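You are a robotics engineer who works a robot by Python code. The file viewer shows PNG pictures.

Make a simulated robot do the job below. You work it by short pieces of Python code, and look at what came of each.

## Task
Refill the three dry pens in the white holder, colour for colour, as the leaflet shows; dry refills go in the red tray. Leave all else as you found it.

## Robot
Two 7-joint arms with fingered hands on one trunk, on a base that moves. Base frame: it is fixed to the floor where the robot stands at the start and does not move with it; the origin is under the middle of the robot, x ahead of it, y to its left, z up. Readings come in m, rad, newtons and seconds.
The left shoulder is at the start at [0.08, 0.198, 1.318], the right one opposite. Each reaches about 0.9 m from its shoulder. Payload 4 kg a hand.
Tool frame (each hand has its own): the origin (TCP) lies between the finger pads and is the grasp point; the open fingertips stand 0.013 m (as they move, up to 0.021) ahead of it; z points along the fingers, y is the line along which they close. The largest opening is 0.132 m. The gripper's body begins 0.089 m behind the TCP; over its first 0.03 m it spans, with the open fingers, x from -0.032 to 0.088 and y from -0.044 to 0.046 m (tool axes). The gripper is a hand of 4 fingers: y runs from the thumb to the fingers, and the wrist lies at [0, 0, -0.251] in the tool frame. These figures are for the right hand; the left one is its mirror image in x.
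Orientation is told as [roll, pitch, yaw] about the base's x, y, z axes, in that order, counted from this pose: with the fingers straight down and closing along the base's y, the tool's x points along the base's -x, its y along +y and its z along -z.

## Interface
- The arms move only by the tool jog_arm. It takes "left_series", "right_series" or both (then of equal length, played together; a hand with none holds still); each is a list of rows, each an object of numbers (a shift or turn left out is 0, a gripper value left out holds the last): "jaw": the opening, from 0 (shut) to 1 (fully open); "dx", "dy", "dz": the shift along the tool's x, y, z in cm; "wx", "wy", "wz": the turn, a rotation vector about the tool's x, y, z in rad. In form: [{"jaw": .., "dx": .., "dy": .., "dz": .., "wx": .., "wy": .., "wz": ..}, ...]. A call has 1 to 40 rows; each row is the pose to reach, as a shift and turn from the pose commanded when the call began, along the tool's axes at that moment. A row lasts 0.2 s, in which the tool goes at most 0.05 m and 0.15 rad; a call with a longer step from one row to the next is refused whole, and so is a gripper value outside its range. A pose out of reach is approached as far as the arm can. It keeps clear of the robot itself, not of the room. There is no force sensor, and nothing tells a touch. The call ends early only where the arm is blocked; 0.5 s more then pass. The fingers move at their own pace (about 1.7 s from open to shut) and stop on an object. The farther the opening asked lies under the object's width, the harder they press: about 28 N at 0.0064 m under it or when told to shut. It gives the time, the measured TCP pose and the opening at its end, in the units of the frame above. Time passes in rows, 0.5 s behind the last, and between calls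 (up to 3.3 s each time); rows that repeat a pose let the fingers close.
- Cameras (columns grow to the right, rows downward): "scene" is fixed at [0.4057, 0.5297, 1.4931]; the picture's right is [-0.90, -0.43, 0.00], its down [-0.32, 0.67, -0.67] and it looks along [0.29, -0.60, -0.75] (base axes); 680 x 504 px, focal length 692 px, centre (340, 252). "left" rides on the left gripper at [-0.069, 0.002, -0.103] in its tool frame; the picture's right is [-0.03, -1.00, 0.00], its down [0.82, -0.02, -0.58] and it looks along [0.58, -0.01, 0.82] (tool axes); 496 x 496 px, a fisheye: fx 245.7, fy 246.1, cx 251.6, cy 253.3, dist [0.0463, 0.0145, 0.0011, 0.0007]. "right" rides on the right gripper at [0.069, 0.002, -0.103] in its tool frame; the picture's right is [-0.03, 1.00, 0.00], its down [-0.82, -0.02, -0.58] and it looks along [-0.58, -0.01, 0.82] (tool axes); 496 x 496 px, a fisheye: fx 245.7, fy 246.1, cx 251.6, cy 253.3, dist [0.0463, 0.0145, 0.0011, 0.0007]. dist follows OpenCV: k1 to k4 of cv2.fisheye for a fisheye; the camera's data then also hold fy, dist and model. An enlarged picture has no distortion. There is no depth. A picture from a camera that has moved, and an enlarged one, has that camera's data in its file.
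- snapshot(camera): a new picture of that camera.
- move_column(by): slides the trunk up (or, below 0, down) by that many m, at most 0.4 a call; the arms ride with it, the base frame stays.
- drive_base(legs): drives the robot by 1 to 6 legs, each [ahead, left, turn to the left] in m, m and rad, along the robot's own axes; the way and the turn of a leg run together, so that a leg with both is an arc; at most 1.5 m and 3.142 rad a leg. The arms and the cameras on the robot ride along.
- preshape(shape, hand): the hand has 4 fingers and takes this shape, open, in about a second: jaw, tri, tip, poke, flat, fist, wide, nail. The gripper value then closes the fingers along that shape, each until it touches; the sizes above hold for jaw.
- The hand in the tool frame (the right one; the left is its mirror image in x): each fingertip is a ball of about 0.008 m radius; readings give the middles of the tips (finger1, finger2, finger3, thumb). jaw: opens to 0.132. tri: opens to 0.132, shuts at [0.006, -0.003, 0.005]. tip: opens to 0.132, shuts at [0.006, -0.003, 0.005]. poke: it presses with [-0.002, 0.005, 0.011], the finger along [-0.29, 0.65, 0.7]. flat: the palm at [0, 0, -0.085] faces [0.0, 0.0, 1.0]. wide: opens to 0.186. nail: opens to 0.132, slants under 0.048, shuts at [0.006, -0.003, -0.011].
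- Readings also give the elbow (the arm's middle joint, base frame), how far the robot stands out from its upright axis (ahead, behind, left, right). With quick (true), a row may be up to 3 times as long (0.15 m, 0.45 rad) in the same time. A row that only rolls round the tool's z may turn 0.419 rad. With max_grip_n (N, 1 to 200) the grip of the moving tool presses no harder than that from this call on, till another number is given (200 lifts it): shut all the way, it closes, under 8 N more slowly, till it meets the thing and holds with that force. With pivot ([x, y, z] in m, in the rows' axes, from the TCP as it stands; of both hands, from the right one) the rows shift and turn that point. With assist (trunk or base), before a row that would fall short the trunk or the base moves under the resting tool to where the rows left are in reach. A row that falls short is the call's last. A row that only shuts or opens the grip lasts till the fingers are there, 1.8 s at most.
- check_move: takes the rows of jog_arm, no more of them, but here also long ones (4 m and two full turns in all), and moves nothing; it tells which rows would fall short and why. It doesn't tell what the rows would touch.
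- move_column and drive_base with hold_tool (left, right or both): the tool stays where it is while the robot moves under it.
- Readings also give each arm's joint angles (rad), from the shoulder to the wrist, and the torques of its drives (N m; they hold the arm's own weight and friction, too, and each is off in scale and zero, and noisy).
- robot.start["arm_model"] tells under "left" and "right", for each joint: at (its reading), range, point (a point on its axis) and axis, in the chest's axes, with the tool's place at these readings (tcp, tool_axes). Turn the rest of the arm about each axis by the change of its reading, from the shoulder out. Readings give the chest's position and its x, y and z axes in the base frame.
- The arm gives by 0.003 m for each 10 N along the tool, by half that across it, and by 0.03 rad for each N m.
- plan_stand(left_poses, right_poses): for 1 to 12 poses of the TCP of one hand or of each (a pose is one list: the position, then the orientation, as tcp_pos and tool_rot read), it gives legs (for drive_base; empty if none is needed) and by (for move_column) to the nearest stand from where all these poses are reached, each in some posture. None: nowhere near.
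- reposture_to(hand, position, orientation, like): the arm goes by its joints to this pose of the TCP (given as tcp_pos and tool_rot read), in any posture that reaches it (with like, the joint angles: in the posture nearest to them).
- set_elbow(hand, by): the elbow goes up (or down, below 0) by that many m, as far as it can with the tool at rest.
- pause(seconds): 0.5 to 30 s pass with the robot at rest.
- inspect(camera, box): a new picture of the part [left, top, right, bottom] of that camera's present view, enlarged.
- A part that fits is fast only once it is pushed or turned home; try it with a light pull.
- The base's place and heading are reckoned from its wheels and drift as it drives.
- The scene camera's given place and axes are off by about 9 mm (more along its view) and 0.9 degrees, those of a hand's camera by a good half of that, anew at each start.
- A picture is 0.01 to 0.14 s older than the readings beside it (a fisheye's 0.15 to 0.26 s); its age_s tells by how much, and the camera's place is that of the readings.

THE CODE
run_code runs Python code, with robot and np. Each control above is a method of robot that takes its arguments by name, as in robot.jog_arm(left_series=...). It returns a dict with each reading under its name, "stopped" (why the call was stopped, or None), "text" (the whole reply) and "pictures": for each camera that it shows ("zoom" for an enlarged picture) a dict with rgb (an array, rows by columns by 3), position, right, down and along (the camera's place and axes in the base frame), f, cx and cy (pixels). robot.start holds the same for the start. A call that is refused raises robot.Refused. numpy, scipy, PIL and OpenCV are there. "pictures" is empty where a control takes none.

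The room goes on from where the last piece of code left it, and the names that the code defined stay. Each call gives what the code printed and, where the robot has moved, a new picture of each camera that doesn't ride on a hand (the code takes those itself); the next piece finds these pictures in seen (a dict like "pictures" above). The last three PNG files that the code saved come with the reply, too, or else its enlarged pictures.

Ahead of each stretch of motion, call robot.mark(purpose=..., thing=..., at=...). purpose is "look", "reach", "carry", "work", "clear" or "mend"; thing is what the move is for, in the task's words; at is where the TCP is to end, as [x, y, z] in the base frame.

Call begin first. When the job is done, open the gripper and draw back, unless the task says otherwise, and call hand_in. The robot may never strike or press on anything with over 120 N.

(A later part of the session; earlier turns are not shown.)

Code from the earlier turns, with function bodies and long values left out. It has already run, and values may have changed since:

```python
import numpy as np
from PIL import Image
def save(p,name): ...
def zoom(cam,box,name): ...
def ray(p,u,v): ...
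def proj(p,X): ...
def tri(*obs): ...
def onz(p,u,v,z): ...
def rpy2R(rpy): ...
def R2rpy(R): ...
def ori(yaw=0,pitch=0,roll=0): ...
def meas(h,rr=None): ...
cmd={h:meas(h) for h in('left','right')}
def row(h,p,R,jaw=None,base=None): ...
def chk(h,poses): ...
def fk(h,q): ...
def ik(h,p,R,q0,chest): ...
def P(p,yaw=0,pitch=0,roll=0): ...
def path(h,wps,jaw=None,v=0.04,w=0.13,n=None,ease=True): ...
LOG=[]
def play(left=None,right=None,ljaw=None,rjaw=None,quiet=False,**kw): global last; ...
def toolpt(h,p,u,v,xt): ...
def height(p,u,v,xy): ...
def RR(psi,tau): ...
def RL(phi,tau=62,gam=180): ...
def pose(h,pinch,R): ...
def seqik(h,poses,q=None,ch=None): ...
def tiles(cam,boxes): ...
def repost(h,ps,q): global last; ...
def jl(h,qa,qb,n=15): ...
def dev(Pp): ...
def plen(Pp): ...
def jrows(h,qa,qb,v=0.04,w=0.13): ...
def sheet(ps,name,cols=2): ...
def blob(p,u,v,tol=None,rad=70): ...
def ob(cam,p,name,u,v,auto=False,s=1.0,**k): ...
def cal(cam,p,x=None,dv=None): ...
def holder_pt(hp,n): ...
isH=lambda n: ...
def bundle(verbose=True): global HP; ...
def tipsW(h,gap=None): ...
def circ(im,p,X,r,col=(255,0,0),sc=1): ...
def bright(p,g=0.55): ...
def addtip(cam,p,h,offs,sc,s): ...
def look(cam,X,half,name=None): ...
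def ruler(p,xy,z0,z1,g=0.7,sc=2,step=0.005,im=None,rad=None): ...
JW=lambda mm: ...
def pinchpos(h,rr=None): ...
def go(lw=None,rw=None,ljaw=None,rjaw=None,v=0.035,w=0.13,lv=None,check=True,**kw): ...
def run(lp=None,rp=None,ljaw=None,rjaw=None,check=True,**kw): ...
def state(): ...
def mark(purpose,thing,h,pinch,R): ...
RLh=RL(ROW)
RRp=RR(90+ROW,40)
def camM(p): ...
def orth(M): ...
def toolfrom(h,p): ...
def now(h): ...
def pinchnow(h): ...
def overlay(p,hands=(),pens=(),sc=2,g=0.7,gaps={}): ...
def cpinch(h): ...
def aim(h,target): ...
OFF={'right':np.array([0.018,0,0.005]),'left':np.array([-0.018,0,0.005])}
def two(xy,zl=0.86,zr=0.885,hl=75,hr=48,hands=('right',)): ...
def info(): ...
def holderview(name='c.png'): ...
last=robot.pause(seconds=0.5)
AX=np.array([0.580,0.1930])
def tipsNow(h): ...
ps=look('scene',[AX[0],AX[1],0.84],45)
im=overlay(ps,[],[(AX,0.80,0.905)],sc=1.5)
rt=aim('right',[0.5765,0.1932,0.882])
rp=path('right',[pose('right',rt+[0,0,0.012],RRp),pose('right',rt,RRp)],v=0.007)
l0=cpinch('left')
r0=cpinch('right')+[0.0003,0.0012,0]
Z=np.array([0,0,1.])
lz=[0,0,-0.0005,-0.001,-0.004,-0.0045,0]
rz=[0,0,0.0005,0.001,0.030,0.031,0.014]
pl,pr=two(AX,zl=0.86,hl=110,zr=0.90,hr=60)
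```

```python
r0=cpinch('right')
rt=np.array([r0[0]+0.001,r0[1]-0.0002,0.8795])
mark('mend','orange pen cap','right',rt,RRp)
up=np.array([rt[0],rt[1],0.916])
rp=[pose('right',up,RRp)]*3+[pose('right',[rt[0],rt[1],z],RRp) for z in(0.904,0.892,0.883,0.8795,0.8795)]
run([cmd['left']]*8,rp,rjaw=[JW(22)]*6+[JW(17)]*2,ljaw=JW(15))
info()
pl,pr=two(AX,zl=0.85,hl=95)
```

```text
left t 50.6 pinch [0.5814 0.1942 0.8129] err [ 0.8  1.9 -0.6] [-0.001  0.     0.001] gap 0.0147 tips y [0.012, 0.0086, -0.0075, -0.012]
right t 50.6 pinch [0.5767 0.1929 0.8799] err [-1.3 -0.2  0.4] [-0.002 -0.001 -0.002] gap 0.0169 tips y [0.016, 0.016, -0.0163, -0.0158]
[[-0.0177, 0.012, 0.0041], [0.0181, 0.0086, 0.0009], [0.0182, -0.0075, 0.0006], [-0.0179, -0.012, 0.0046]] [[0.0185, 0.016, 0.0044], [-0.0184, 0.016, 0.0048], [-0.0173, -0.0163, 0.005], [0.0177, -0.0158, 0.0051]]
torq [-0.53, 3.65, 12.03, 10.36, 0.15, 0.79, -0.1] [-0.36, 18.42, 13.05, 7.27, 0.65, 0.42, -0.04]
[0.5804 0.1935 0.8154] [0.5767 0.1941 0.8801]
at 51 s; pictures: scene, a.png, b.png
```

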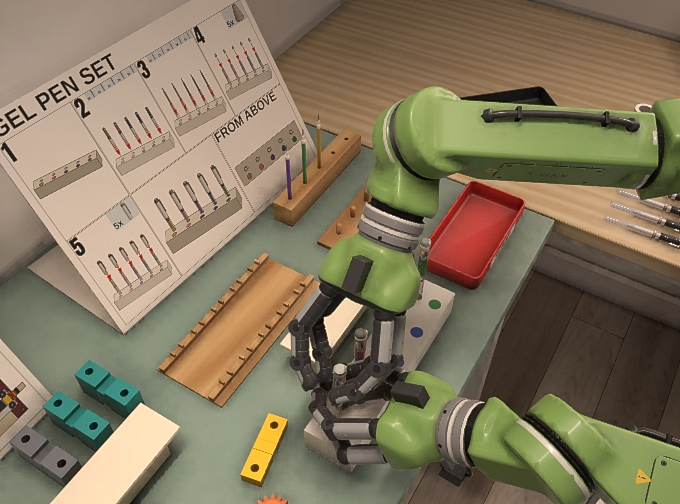

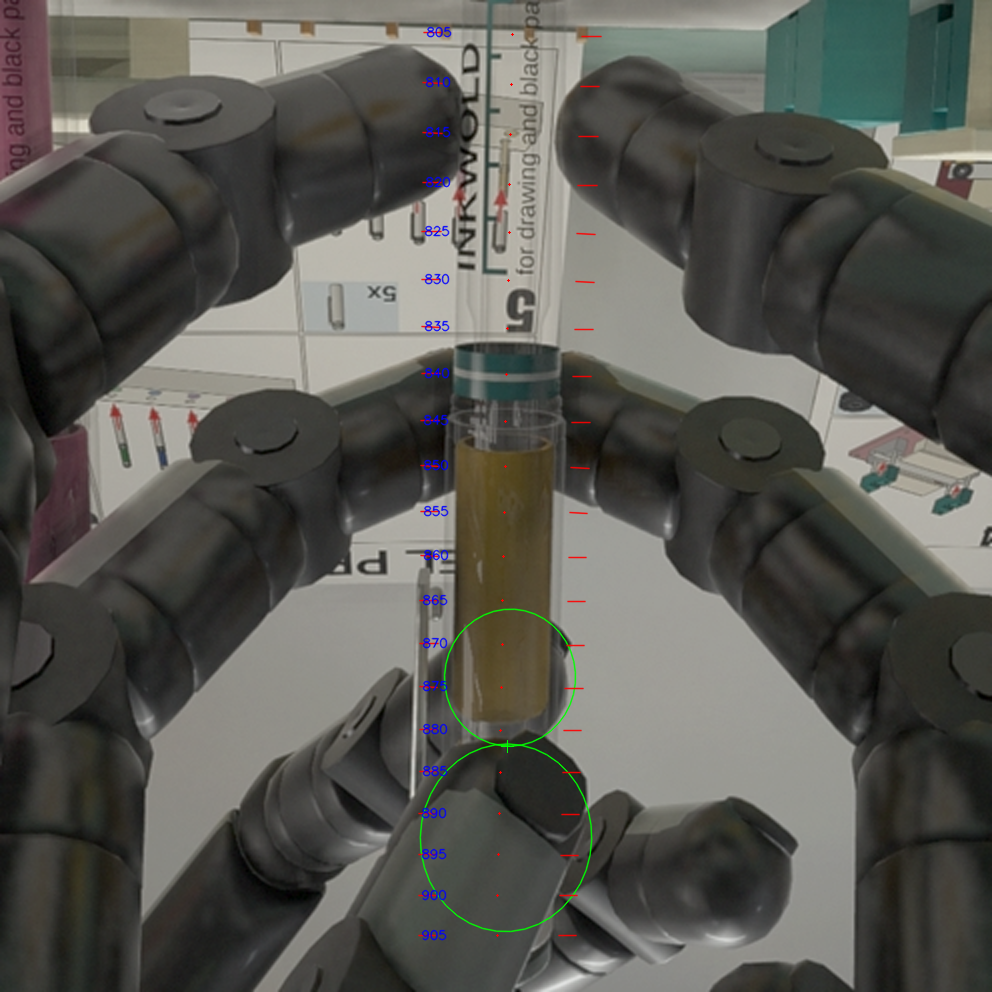

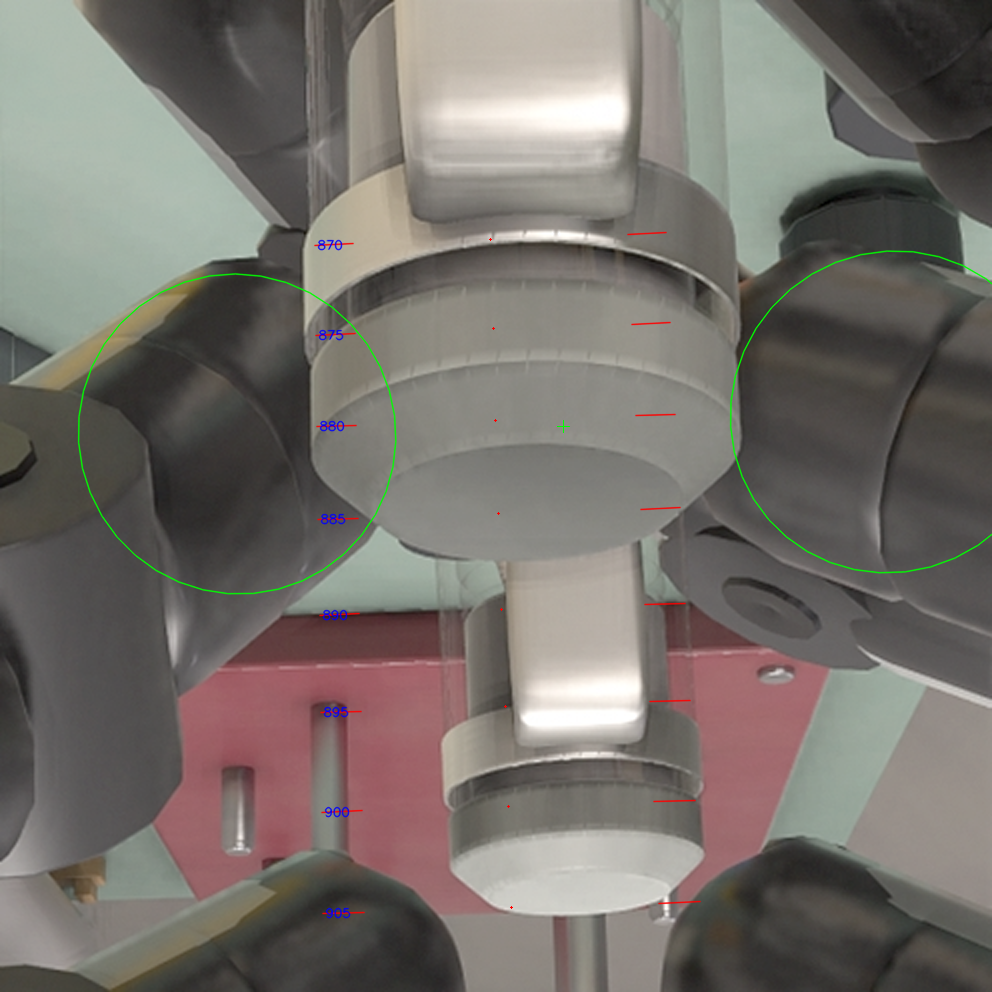

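```python
l0=cpinch('left');r0=cpinch('right')
mark('reach','orange pen cap','right',r0,RRp)
run([pose('left',l0+[0.0003*k,0,0],RLh) for k in(0,1,2)],[pose('right',r0+[0,0,-0.0003*k],RRp) for k in(1,2,3)],ljaw=0,rjaw=0,max_grip_n=14)
info()
pl,pr=two(AX,zl=0.85,hl=95)
```

```text
left t 52.6 pinch [0.5816 0.1926 0.8135] err [0.4 0.3 0. ] [-0.002 -0.002 -0.001] gap 0.0053 tips y [0.0096, 0.004, -0.0065, -0.0105]
right t 52.6 pinch [0.5767 0.1934 0.8802] err [-1.3  0.3  1.6] [-0.002 -0.001 -0.002] gap 0.007 tips y [0.0096, 0.0038, -0.0057, -0.0125]
[[-0.0178, 0.0096, 0.0044], [0.0178, 0.004, 0.0057], [0.0187, -0.0065, 0.005], [-0.0181, -0.0105, 0.0042]] [[0.0179, 0.0096, 0.0039], [-0.0181, 0.0038, 0.0035], [-0.0185, -0.0057, 0.0051], [0.0175, -0.0125, 0.004]]
torq [-0.26, 4.34, 12.32, 10.68, 0.07, 0.91, -0.06] [0.08, 18.34, 12.39, 6.93, 0.54, 0.41, -0.11]
[0.5811 0.1933 0.8137] [0.5772 0.1934 0.879 ]
at 53 s; pictures: scene, a.png, b.png
```

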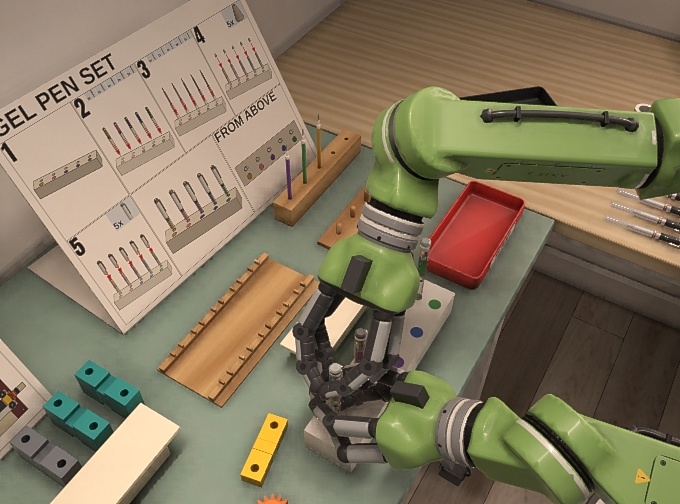

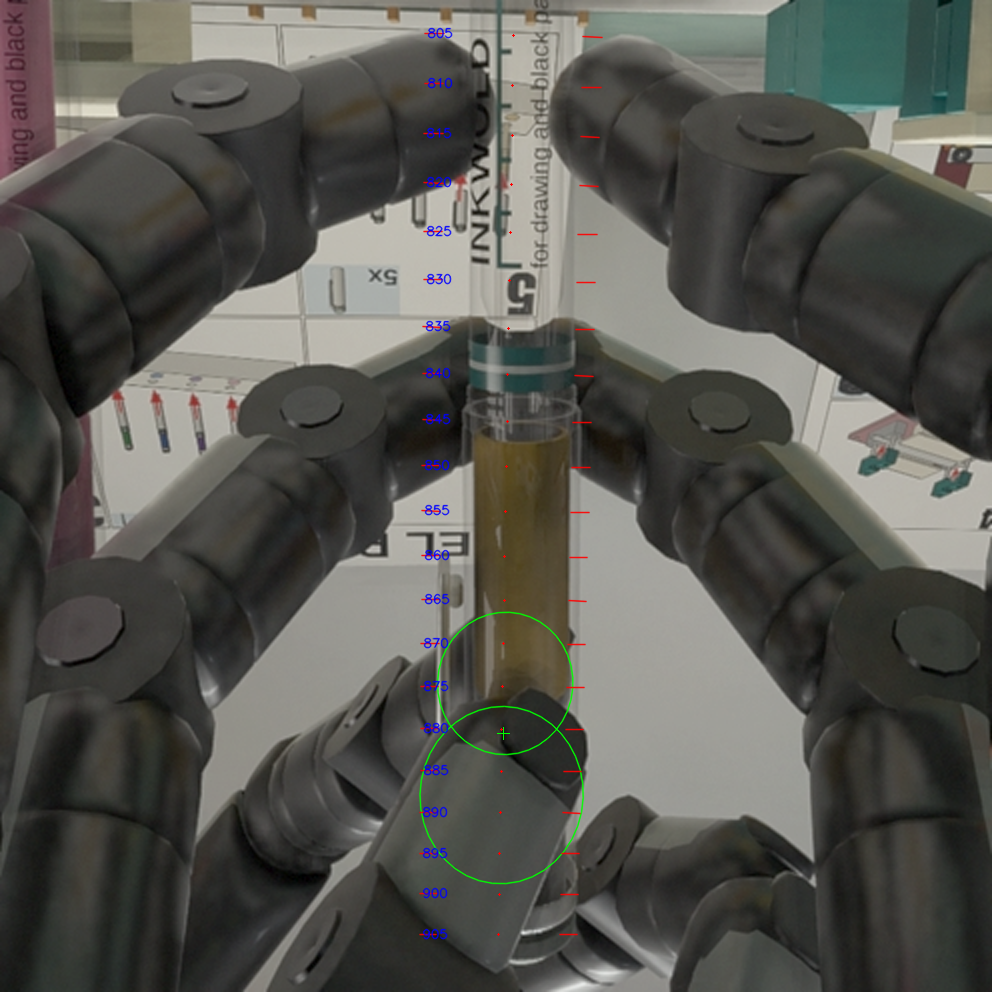

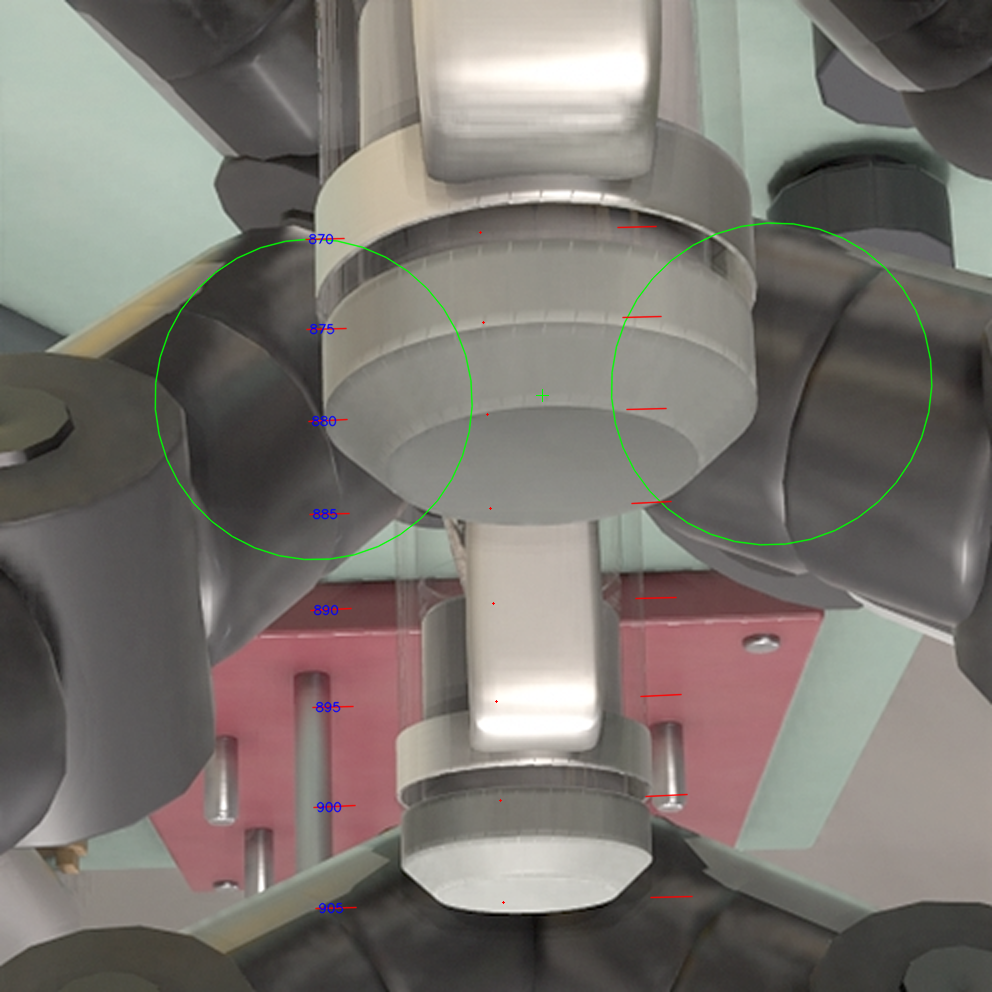

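```python
l0=cpinch('left');r0=cpinch('right')
mark('work','orange pen cap','right',r0+[0,0.002,0.03],RRp)
run([pose('left',l0-Z*0.004,RLh)],[pose('right',r0+[0.0005,0.002,0.030],RRp)],ljaw=0,rjaw=0,max_grip_n=20)
info()
pl,pr=two(AX,zl=0.86,hl=110,zr=0.905,hr=60)
```

```text
left t 53.2 pinch [0.5894 0.1914 0.8147] err [ 8.  -0.9  5.3] [-0.001 -0.012 -0.002] gap 0.004 tips y [0.004, 0.004, -0.0048, -0.0088]
right t 53.2 pinch [0.5775 0.1901 0.9069] err [-0.9 -4.9 -1.8] [-0.009  0.005 -0.001] gap 0.0048 tips y [0.0042, 0.0038, -0.0057, -0.0044]
[[-0.018, 0.004, 0.002], [0.0178, 0.004, 0.0057], [0.0183, -0.0048, 0.0047], [-0.0182, -0.0088, 0.0036]] [[0.0184, 0.0042, 0.0016], [-0.0181, 0.0038, 0.0035], [-0.0185, -0.0057, 0.0051], [0.0194, -0.0044, 0.0006]]
torq [-1.82, -1.37, 2.94, 3.43, 0.37, -1.48, -0.06] [-2.67, 23.11, 16.7, 9.82, 2.02, 1.93, -0.07]
[0.5881 0.1922 0.8148] [0.5782 0.1917 0.9083]
at 53 s; pictures: scene, a.png, b.png
```

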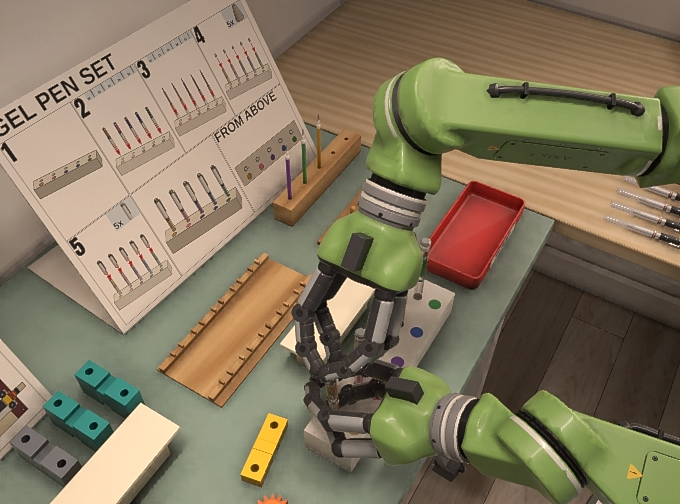

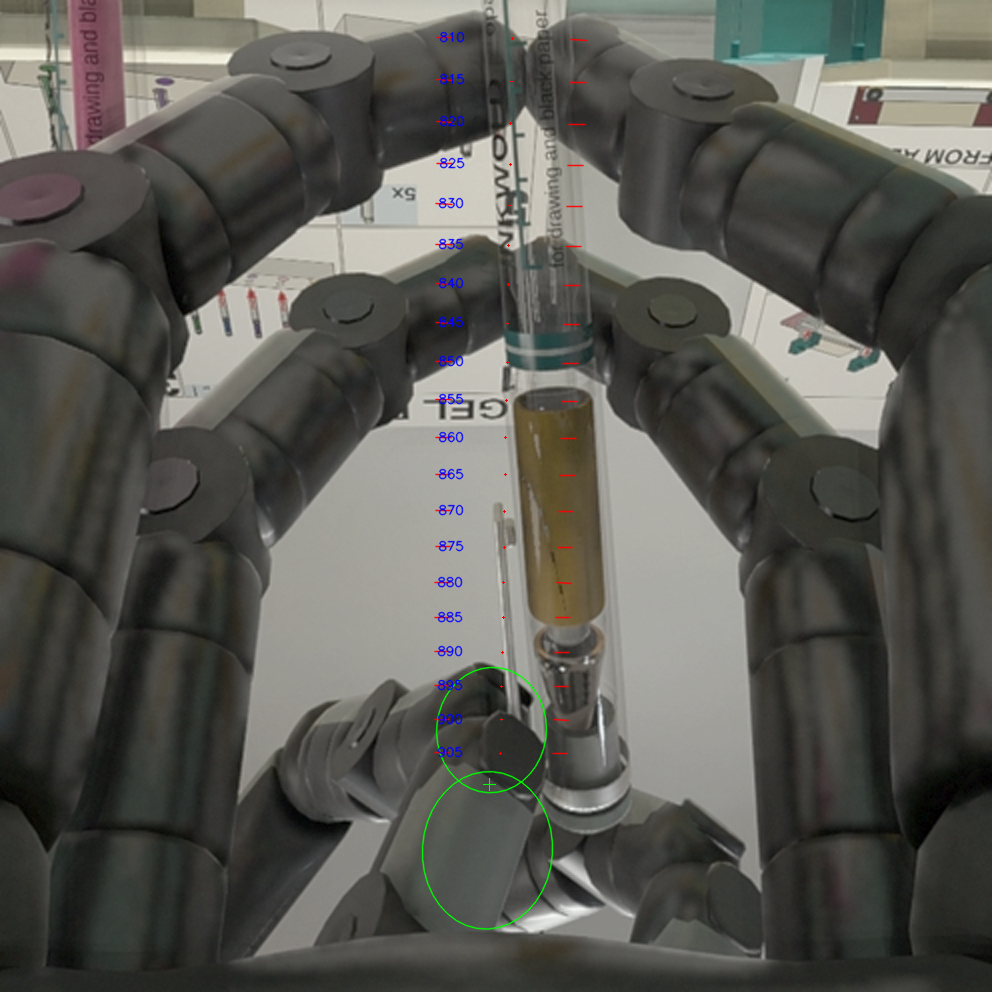

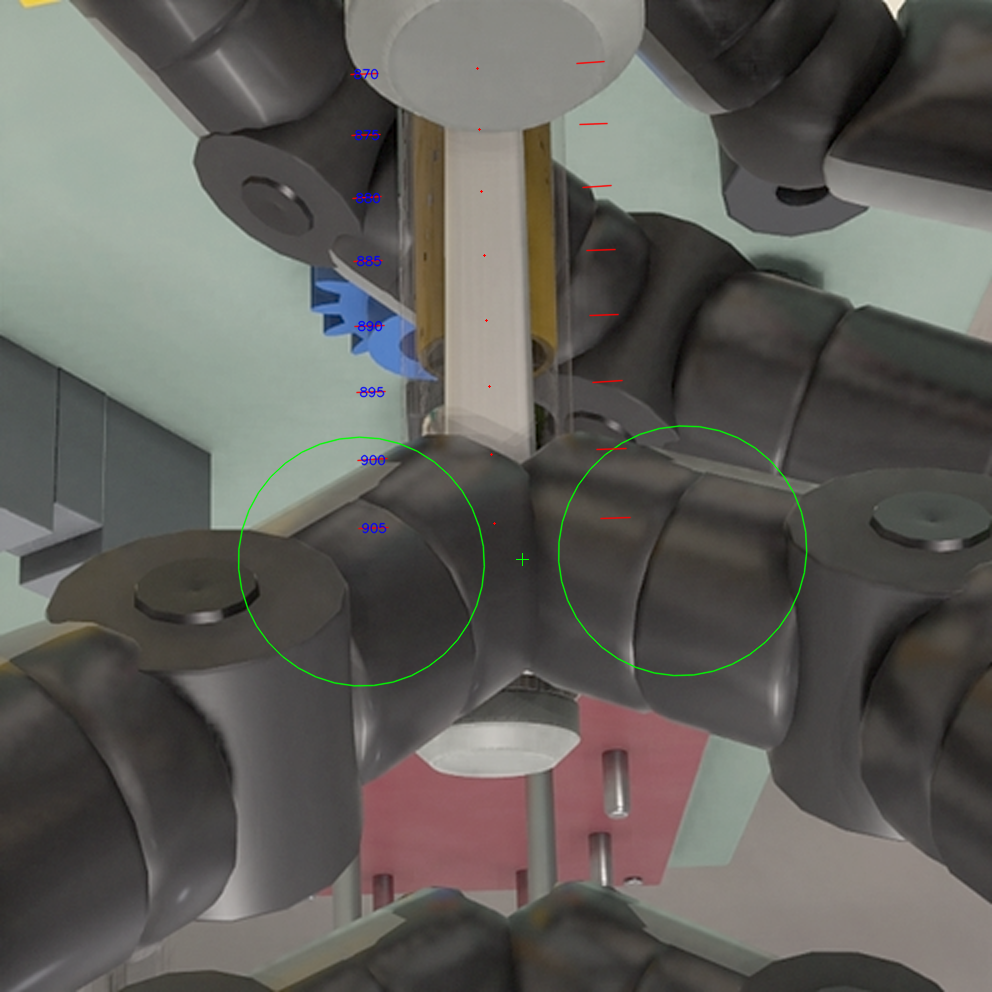

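```python
def jac(h,q,off):
    p0,R0_,_=fk(h,q);J=[]
    for i in range(7):
        d=np.zeros(7);d[i]=1e-5
        p,R,_=fk(h,q+d);J.append(((p+R@off)-(p0+R0_@off))/1e-5)
    return np.array(J)
def force(h,r_,base):
    q=np.array(r_[h+'_joint angles']);J=jac(h,q,OFF[h])
    dt=np.array(r_[h+'_joint torques'])-base
    W=np.array([1/0.3,1/0.5,1/0.4,1/0.3,1/0.1,1/0.1,1/0.1])
    F=np.linalg.lstsq(J*W[:,None],dt*W,rcond=None)[0]
    return F,dt-J@F
BL=np.array([-0.55,4.0,12.0,10.2,0.2,0.88,-0.1]);BR=np.array([-0.15,18.7,12.95,7.2,0.65,0.44,-0.06])
for r_ in LOG[6:]:
    a,ra=force('left',r_,BL);b,rb=force('right',r_,BR)
    print(r_['time'],'L exerts',a.round(1),'R exerts',b.round(1),'  resid',np.abs(ra).max().round(1),np.abs(rb).max().round(1))
```

```text
23.9 L exerts [ 1.7 -0.4  1. ] R exerts [ 0.3  0.4 -0.5]   resid 0.1 0.4
26.7 L exerts [ 0.8  0.4 -7.7] R exerts [1.7 0.4 0.1]   resid 0.6 0.5
28.3 L exerts [-0.5 -0.1  0.5] R exerts [ 0.1  0.  -0. ]   resid 0.2 0.2
30.2 L exerts [-2.2 -0.2  0.7] R exerts [ 0.1 -0.   0.1]   resid 0.1 0.3
32.1 L exerts [-0.6  0.5 -0.3] R exerts [-0.4 -1.6  0.4]   resid 0.2 0.4
33.6 L exerts [ 1.1 -0.2 -0.4] R exerts [-0.1 -0.  -0. ]   resid 0.4 0.4
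34.5 L exerts [ 0.4  0.7 -0.4] R exerts [ 0.3 -0.2  0.2]   resid 0.2 0.2
36.2 L exerts [-1.3  0.   0.8] R exerts [-0.2  0.1  0.5]   resid 0.1 0.1
37.9 L exerts [-0.4  0.  -0.9] R exerts [0.3 0.5 0.5]   resid 0.2 0.5
39.6 L exerts [ -3.8  -2.9 -14. ] R exerts [4.2 0.7 6.5]   resid 1.6 0.2
40.5 L exerts [-7.6 -2.5 -6.7] R exerts [ 3.5  0.7 -1.7]   resid 1.5 0.3
43.2 L exerts [ 2.  -0.2 -1.1] R exerts [-0.5 -0.3  0.5]   resid 0.0 0.2
44.8 L exerts [ 1.   0.1 -0.3] R exerts [-0.   0.2 -0.1]   resid 0.1 0.3
46.3 L exerts [ 1.2 -0.1 -0.9] R exerts [ 0.   0.1 -0.1]   resid 0.2 0.5
48.5 L exerts [ 1.7 -0.4 -1.6] R exerts [  1.9   1.8 -20.3]   resid 0.4 0.4
50.6 L exerts [-1.7  0.2  0.8] R exerts [-0.2  0.1 -0. ]   resid 0.1 0.2
52.6 L exerts [-0.7  0.8  0.9] R exerts [ 0.4  0.1 -0.9]   resid 0.2 0.2
53.2 L exerts [  2.6  -3.2 -14.4] R exerts [1.6 5.8 4.5]   resid 1.6 0.3
at 53 s; pictures: none, as the robot has not moved
```

```python
def info():
    print('tips',np.round(np.array(last['left_fingertips'])[:,1:].ravel()*1000,1),np.round(np.array(last['right_fingertips'])[:,1:].ravel()*1000,1))
    print('F L',force('left',last,BL)[0].round(1),'R',force('right',last,BR)[0].round(1))
    print(pinchnow('left'),pinchnow('right'))
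last=robot.pause(seconds=0.5);LOG.append(last);state();info()
pl,pr=two(AX,zl=0.86,hl=110,zr=0.905,hr=60)
```

```text
left t 53.7 pinch [0.588  0.1929 0.8145] err [6.6 0.6 5.1] [-0.002 -0.015  0.   ] gap 0.0033 tips y [0.0038, 0.004, -0.0048, -0.008]
right t 53.7 pinch [0.5776 0.1925 0.9107] err [-0.9 -2.5  2. ] [-0.008  0.002 -0.001] gap 0.0029 tips y [0.0063, 0.0042, -0.0057, -0.0048]
tips [ 3.8  2.7  4.   5.7 -4.8  4.7 -8.   3.2] [ 6.3  3.   4.2  5.1 -5.7  5.1 -4.8  2.2]
F L [  1.3  -3.4 -13.9] R [ 2.6  5.8 -0.6]
[0.5885 0.1928 0.8141] [0.5781 0.1922 0.9113]
at 54 s; pictures: scene, a.png, b.png
```

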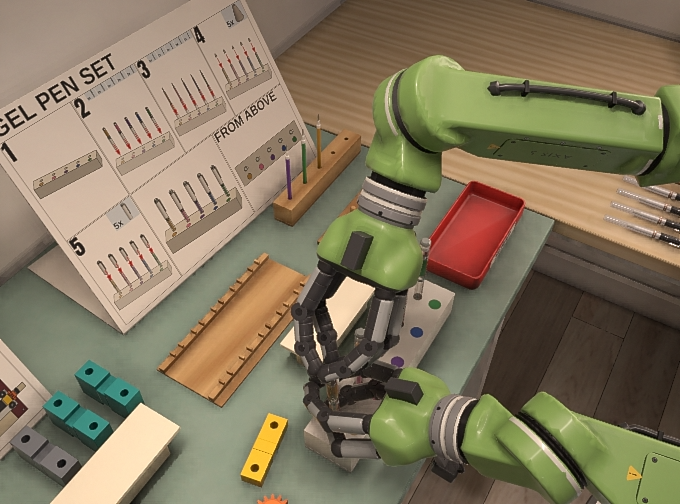

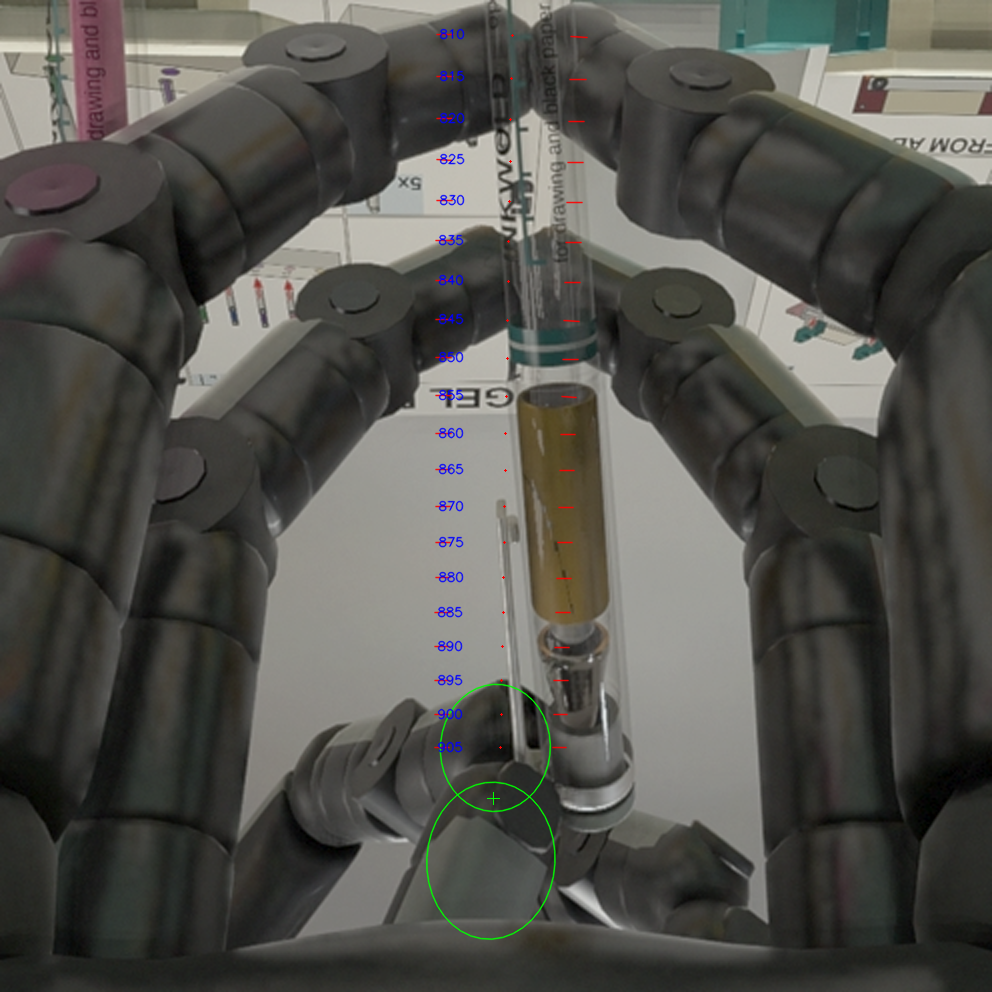

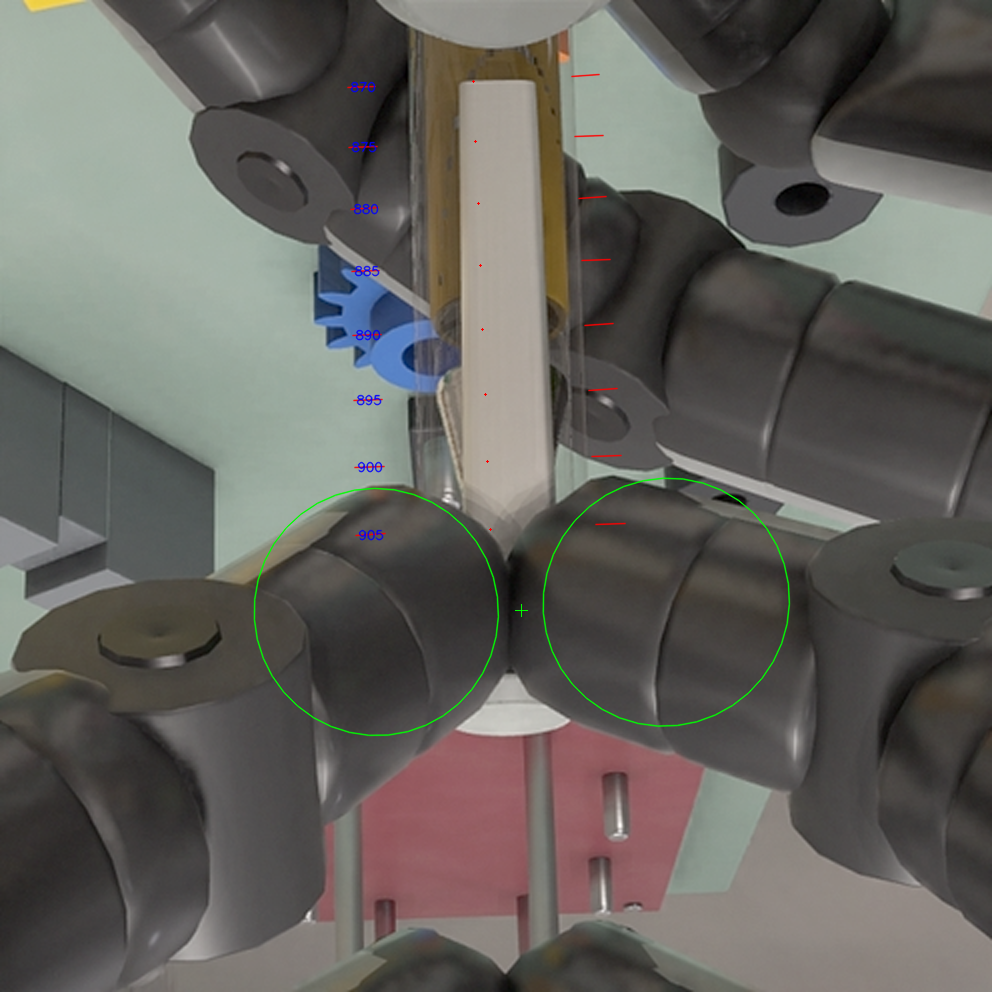

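```python
l0=cpinch('left');r0=cpinch('right')
lt=np.array([0.5865,0.1925,0.8135])
rt=np.array([0.5765,0.1935,0.884])
mark('mend','orange pen cap','right',rt,RRp)
rp=[pose('right',r0+[0,-0.003,0],RRp)]*3+[pose('right',[rt[0],0.191,z],RRp) for z in(0.90,0.89)]+[pose('right',rt,RRp)]*2
lp=path('left',[pose('left',lt,RLh)],n=2)
run(lp,rp,rjaw=JW(24))
info()
pl,pr=two(AX,zl=0.86,hl=100,zr=0.895)
```

```text
left t 55.4 pinch [0.5901 0.1927 0.8141] err [3.5 0.2 0.7] [-0.002 -0.007  0.001] gap 0.0 tips y [0.0008, 0.004, -0.0048, -0.0066]
right t 55.4 pinch [0.5764 0.1929 0.8824] err [-0.1 -0.5 -1.6] [-0.002  0.002 -0.001] gap 0.0226 tips y [0.0202, 0.019, -0.0199, -0.0199]
tips [ 0.8  2.7  4.   5.7 -4.8  4.7 -6.6  2.7] [ 20.2   4.8  19.    6.  -19.9   5.1 -19.9   5.3]
F L [ 1.   0.  -5.2] R [ 0.   0.1 -0.1]
[0.5896 0.1932 0.8148] [0.5761 0.1932 0.8826]
at 55 s; pictures: scene, a.png, b.png
```

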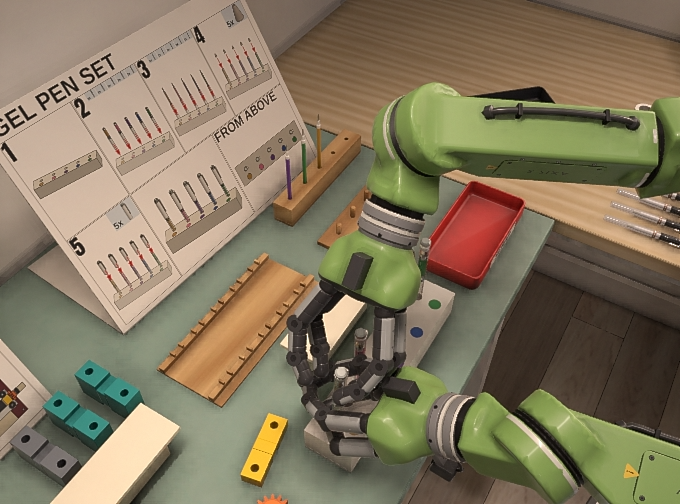

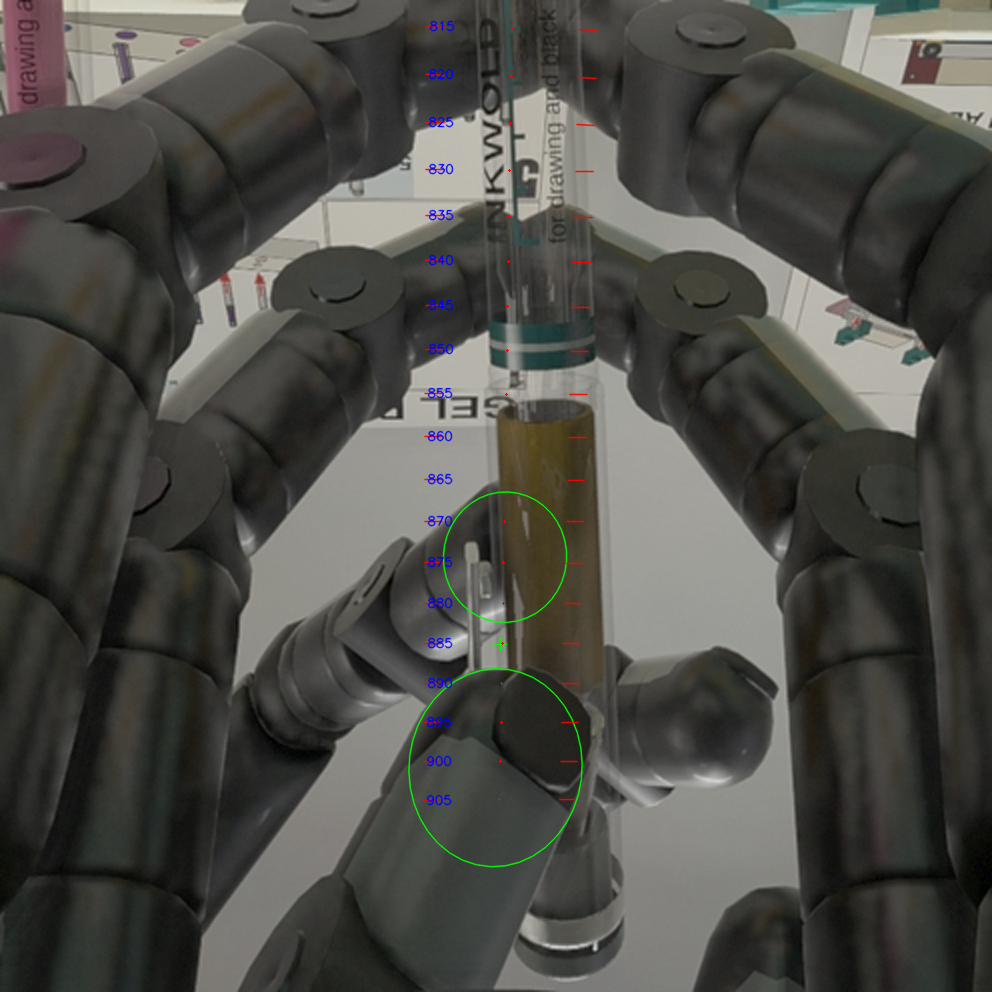

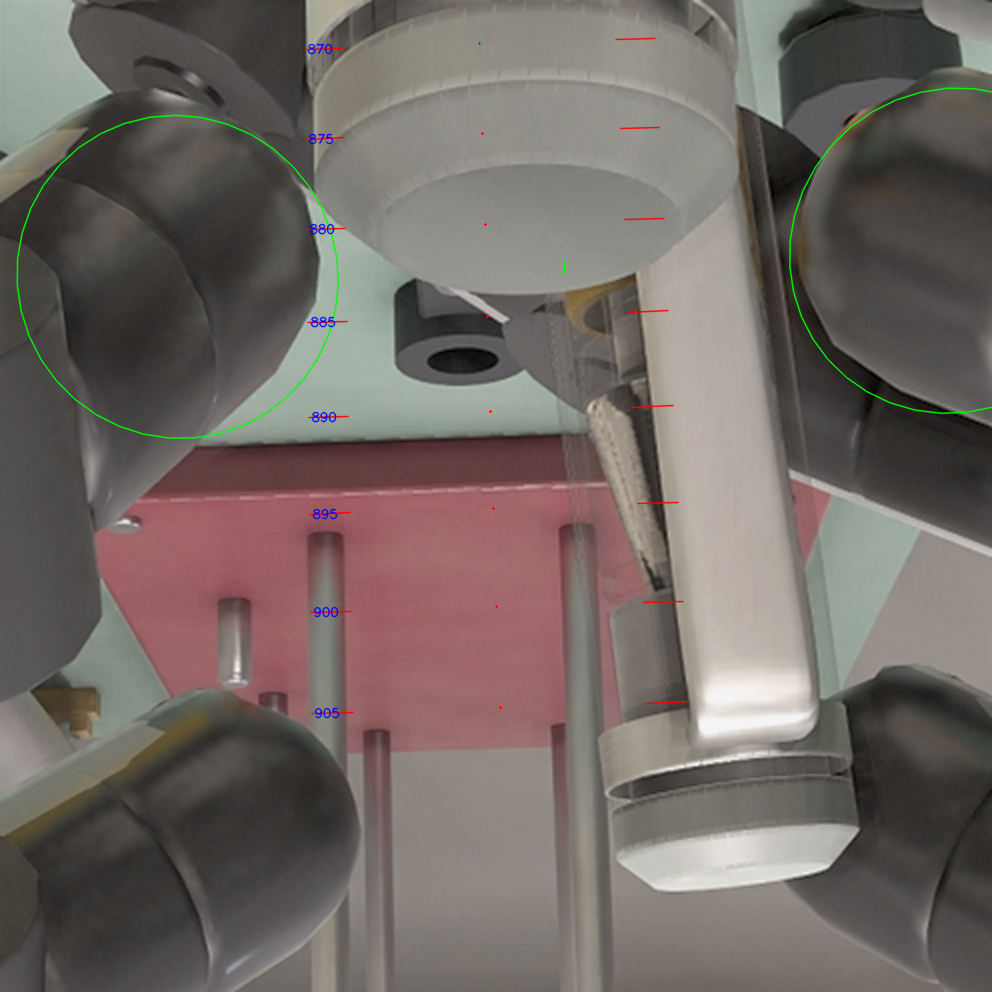

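```python
l0=cpinch('left');r0=cpinch('right')
lt=np.array([0.5795,0.1925,0.8135]);rt=np.array([0.5797,0.1935,0.884])
mark('mend','orange pen','right',rt,RRp)
lp=[pose('left',l0,RLh)]*2+[pose('left',(l0+lt)/2,RLh)]+[pose('left',lt,RLh)]*4
rp=[pose('right',r0,RRp)]*3+[pose('right',(r0+rt)/2,RRp)]+[pose('right',rt,RRp)]*3
run(lp,rp,ljaw=[JW(19)]*4+[JW(13.5)]*3,rjaw=[JW(24)]*4+[JW(17)]*3,max_grip_n=3)
info()
pl,pr=two(AX,zl=0.85,hl=95)
```

```text
left t 57.9 pinch [0.5808 0.1926 0.8142] err [1.3 0.1 0.7] [-0.001  0.     0.002] gap 0.013 tips y [0.0138, 0.0143, -0.0141, -0.0146]
right t 57.9 pinch [0.5792 0.1938 0.8841] err [-0.5  0.4 -0. ] [-0.005  0.    -0.001] gap 0.0175 tips y [0.0149, 0.0156, -0.0156, -0.0167]
tips [ 13.8   4.5  14.3   4.7 -14.1   4.1 -14.6   5.4] [ 14.9   5.6  15.6   5.3 -15.6   4.4 -16.7   5.4]
F L [0.1 0.2 0.3] R [-0.2 -0.1  0.2]
[0.5788 0.193  0.8142] [0.5801 0.1942 0.8843]
at 58 s; pictures: scene, a.png, b.png
```

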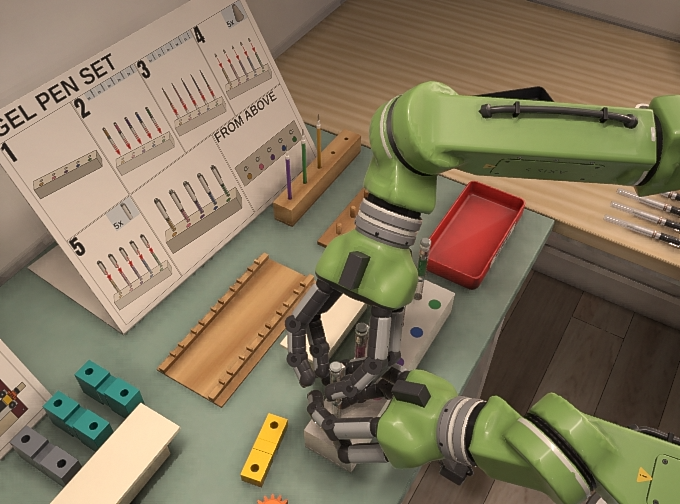

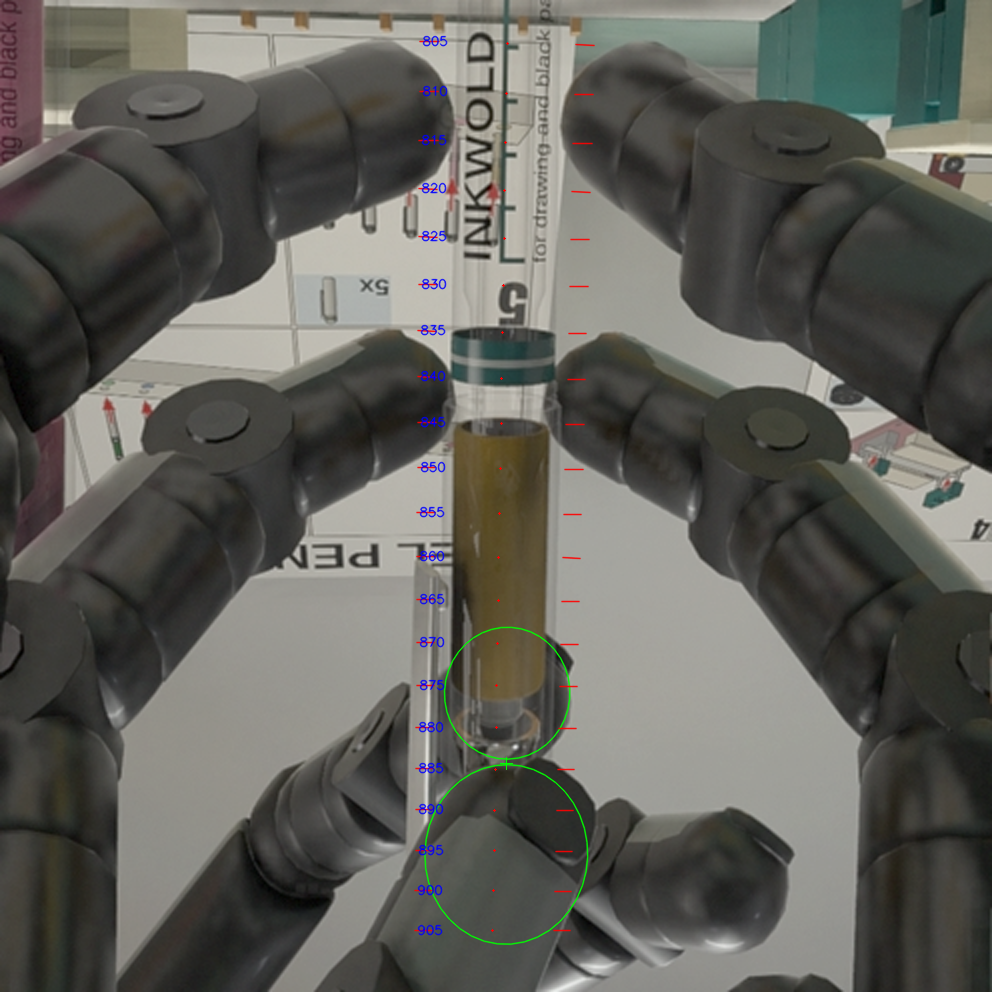

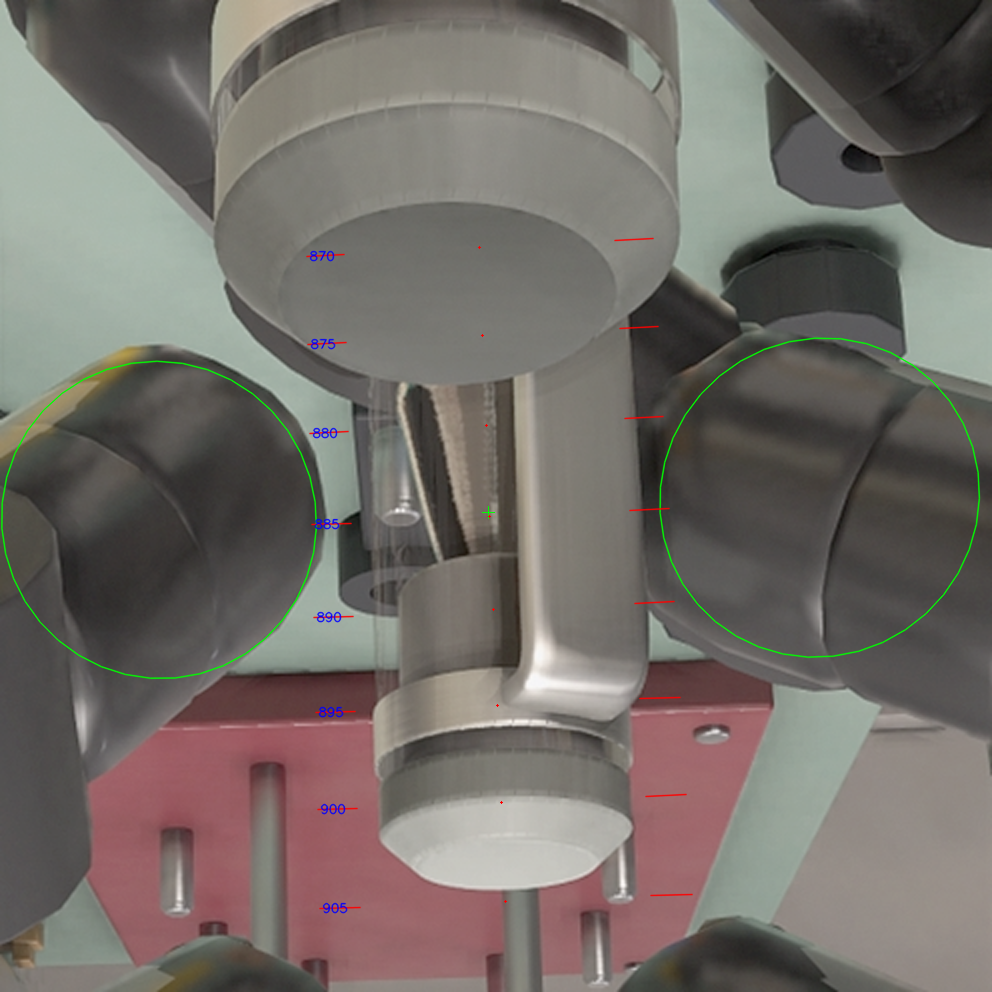

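```python
l0=cpinch('left');r0=cpinch('right')
mark('reach','orange pen cap','right',r0,RRp)
run([pose('left',l0,RLh)],[pose('right',r0,RRp)],ljaw=0,rjaw=0,max_grip_n=14)
info()
def four(xy,zl=0.85,zr=0.885,hl=95,hr=48,hands=('right',),name='a.png'):
    pl=look('left',[*xy,zl],hl);pr=look('right',[*xy,zr],hr)
    a=overlay(pl,hands,[(xy,0.80,0.905)]);b=overlay(pr,hands,[(xy,0.87,0.905)])
    Image.fromarray(np.hstack([a[:,246:746],b[:,146:846]])).save(name)
    return pl,pr
pl,pr=four(AX)
```

```text
left t 59.6 pinch [0.5812 0.1915 0.8149] err [ 1.7 -1.   1.5] [-0.003 -0.003  0.002] gap 0.0025 tips y [0.0111, 0.0046, -0.0047, -0.0089]
right t 59.6 pinch [0.579  0.1947 0.8837] err [-0.7  1.3 -0.3] [-0.002  0.001 -0.001] gap 0.0042 tips y [0.0112, 0.0043, -0.0068, -0.0095]
tips [11.1  5.8  4.6  4.4 -4.7  4.8 -8.9  5.3] [11.2  4.7  4.3  5.2 -6.8  4.8 -9.5  3.8]
F L [-1.6  0.6 -0. ] R [ 0.3 -1.8  0.7]
[0.5804 0.1923 0.8146] [0.5804 0.1939 0.8842]
at 60 s; pictures: scene, a.png
```

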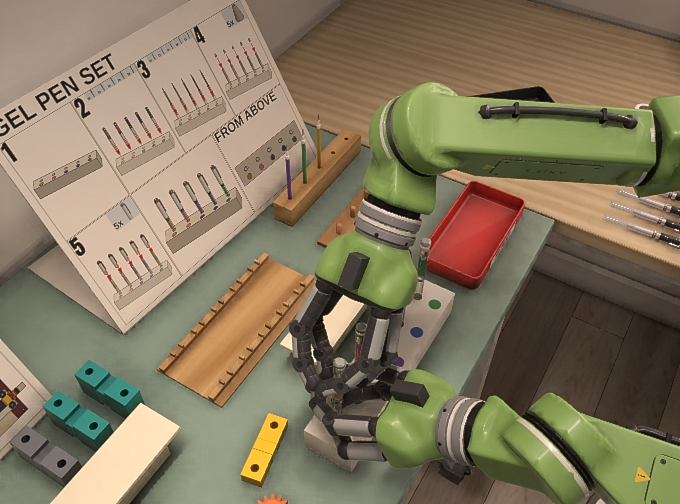

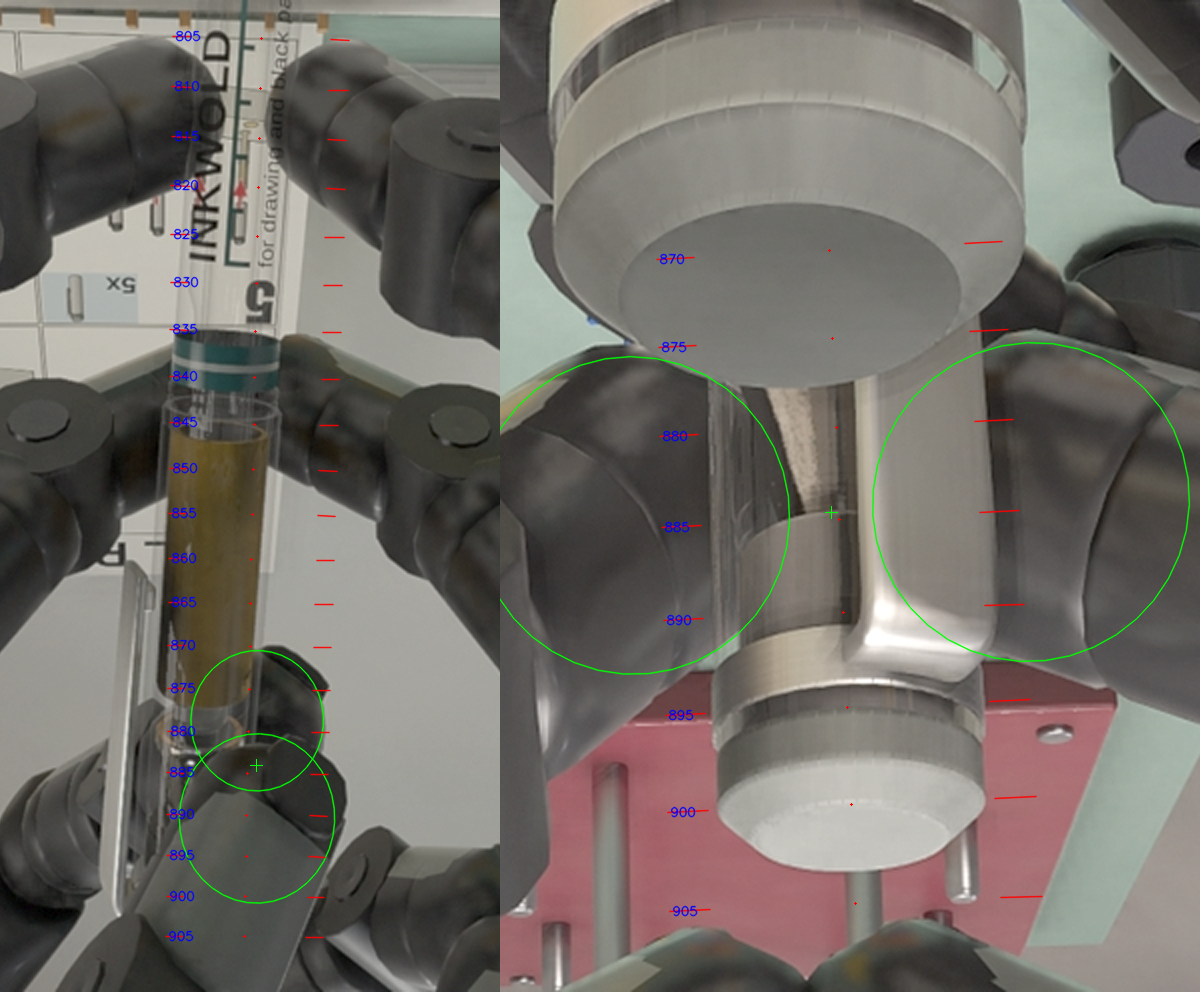

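```python
l0=cpinch('left');r0=cpinch('right')
mark('work','orange pen cap','right',r0+[0,-0.006,0.027],RRp)
run([pose('left',l0+d,RLh) for d in([-0.004,0,-0.002],[-0.007,0,-0.004])],[pose('right',r0+d,RRp) for d in([0,-0.005,0.014],[0,-0.006,0.027])],ljaw=0,rjaw=0,max_grip_n=200)
info()
pl,pr=four(AX,zl=0.86,hl=110,zr=0.905,hr=60)
```

```text
left t 60.6 pinch [0.5806 0.1922 0.8145] err [ 7.8 -0.3  5.1] [-0.002 -0.017  0.   ] gap 0.0014 tips y [0.0098, 0.0053, -0.0052, -0.0092]
right t 60.6 pinch [0.5827 0.1867 0.9112] err [ 3.  -0.8  0.2] [-0.     0.001 -0.002] gap 0.0022 tips y [0.0041, 0.0043, -0.0068, -0.0051]
tips [ 9.8  5.   5.3  3.1 -5.2  3.5 -9.2  5. ] [ 4.1  3.2  4.3  5.2 -6.8  4.8 -5.1  2.9]
F L [-4.3 -1.1 -9. ] R [-1.2  0.7 -2.1]
[0.5809 0.1924 0.8128] [0.5823 0.1877 0.9116]
at 61 s; pictures: scene, a.png
```

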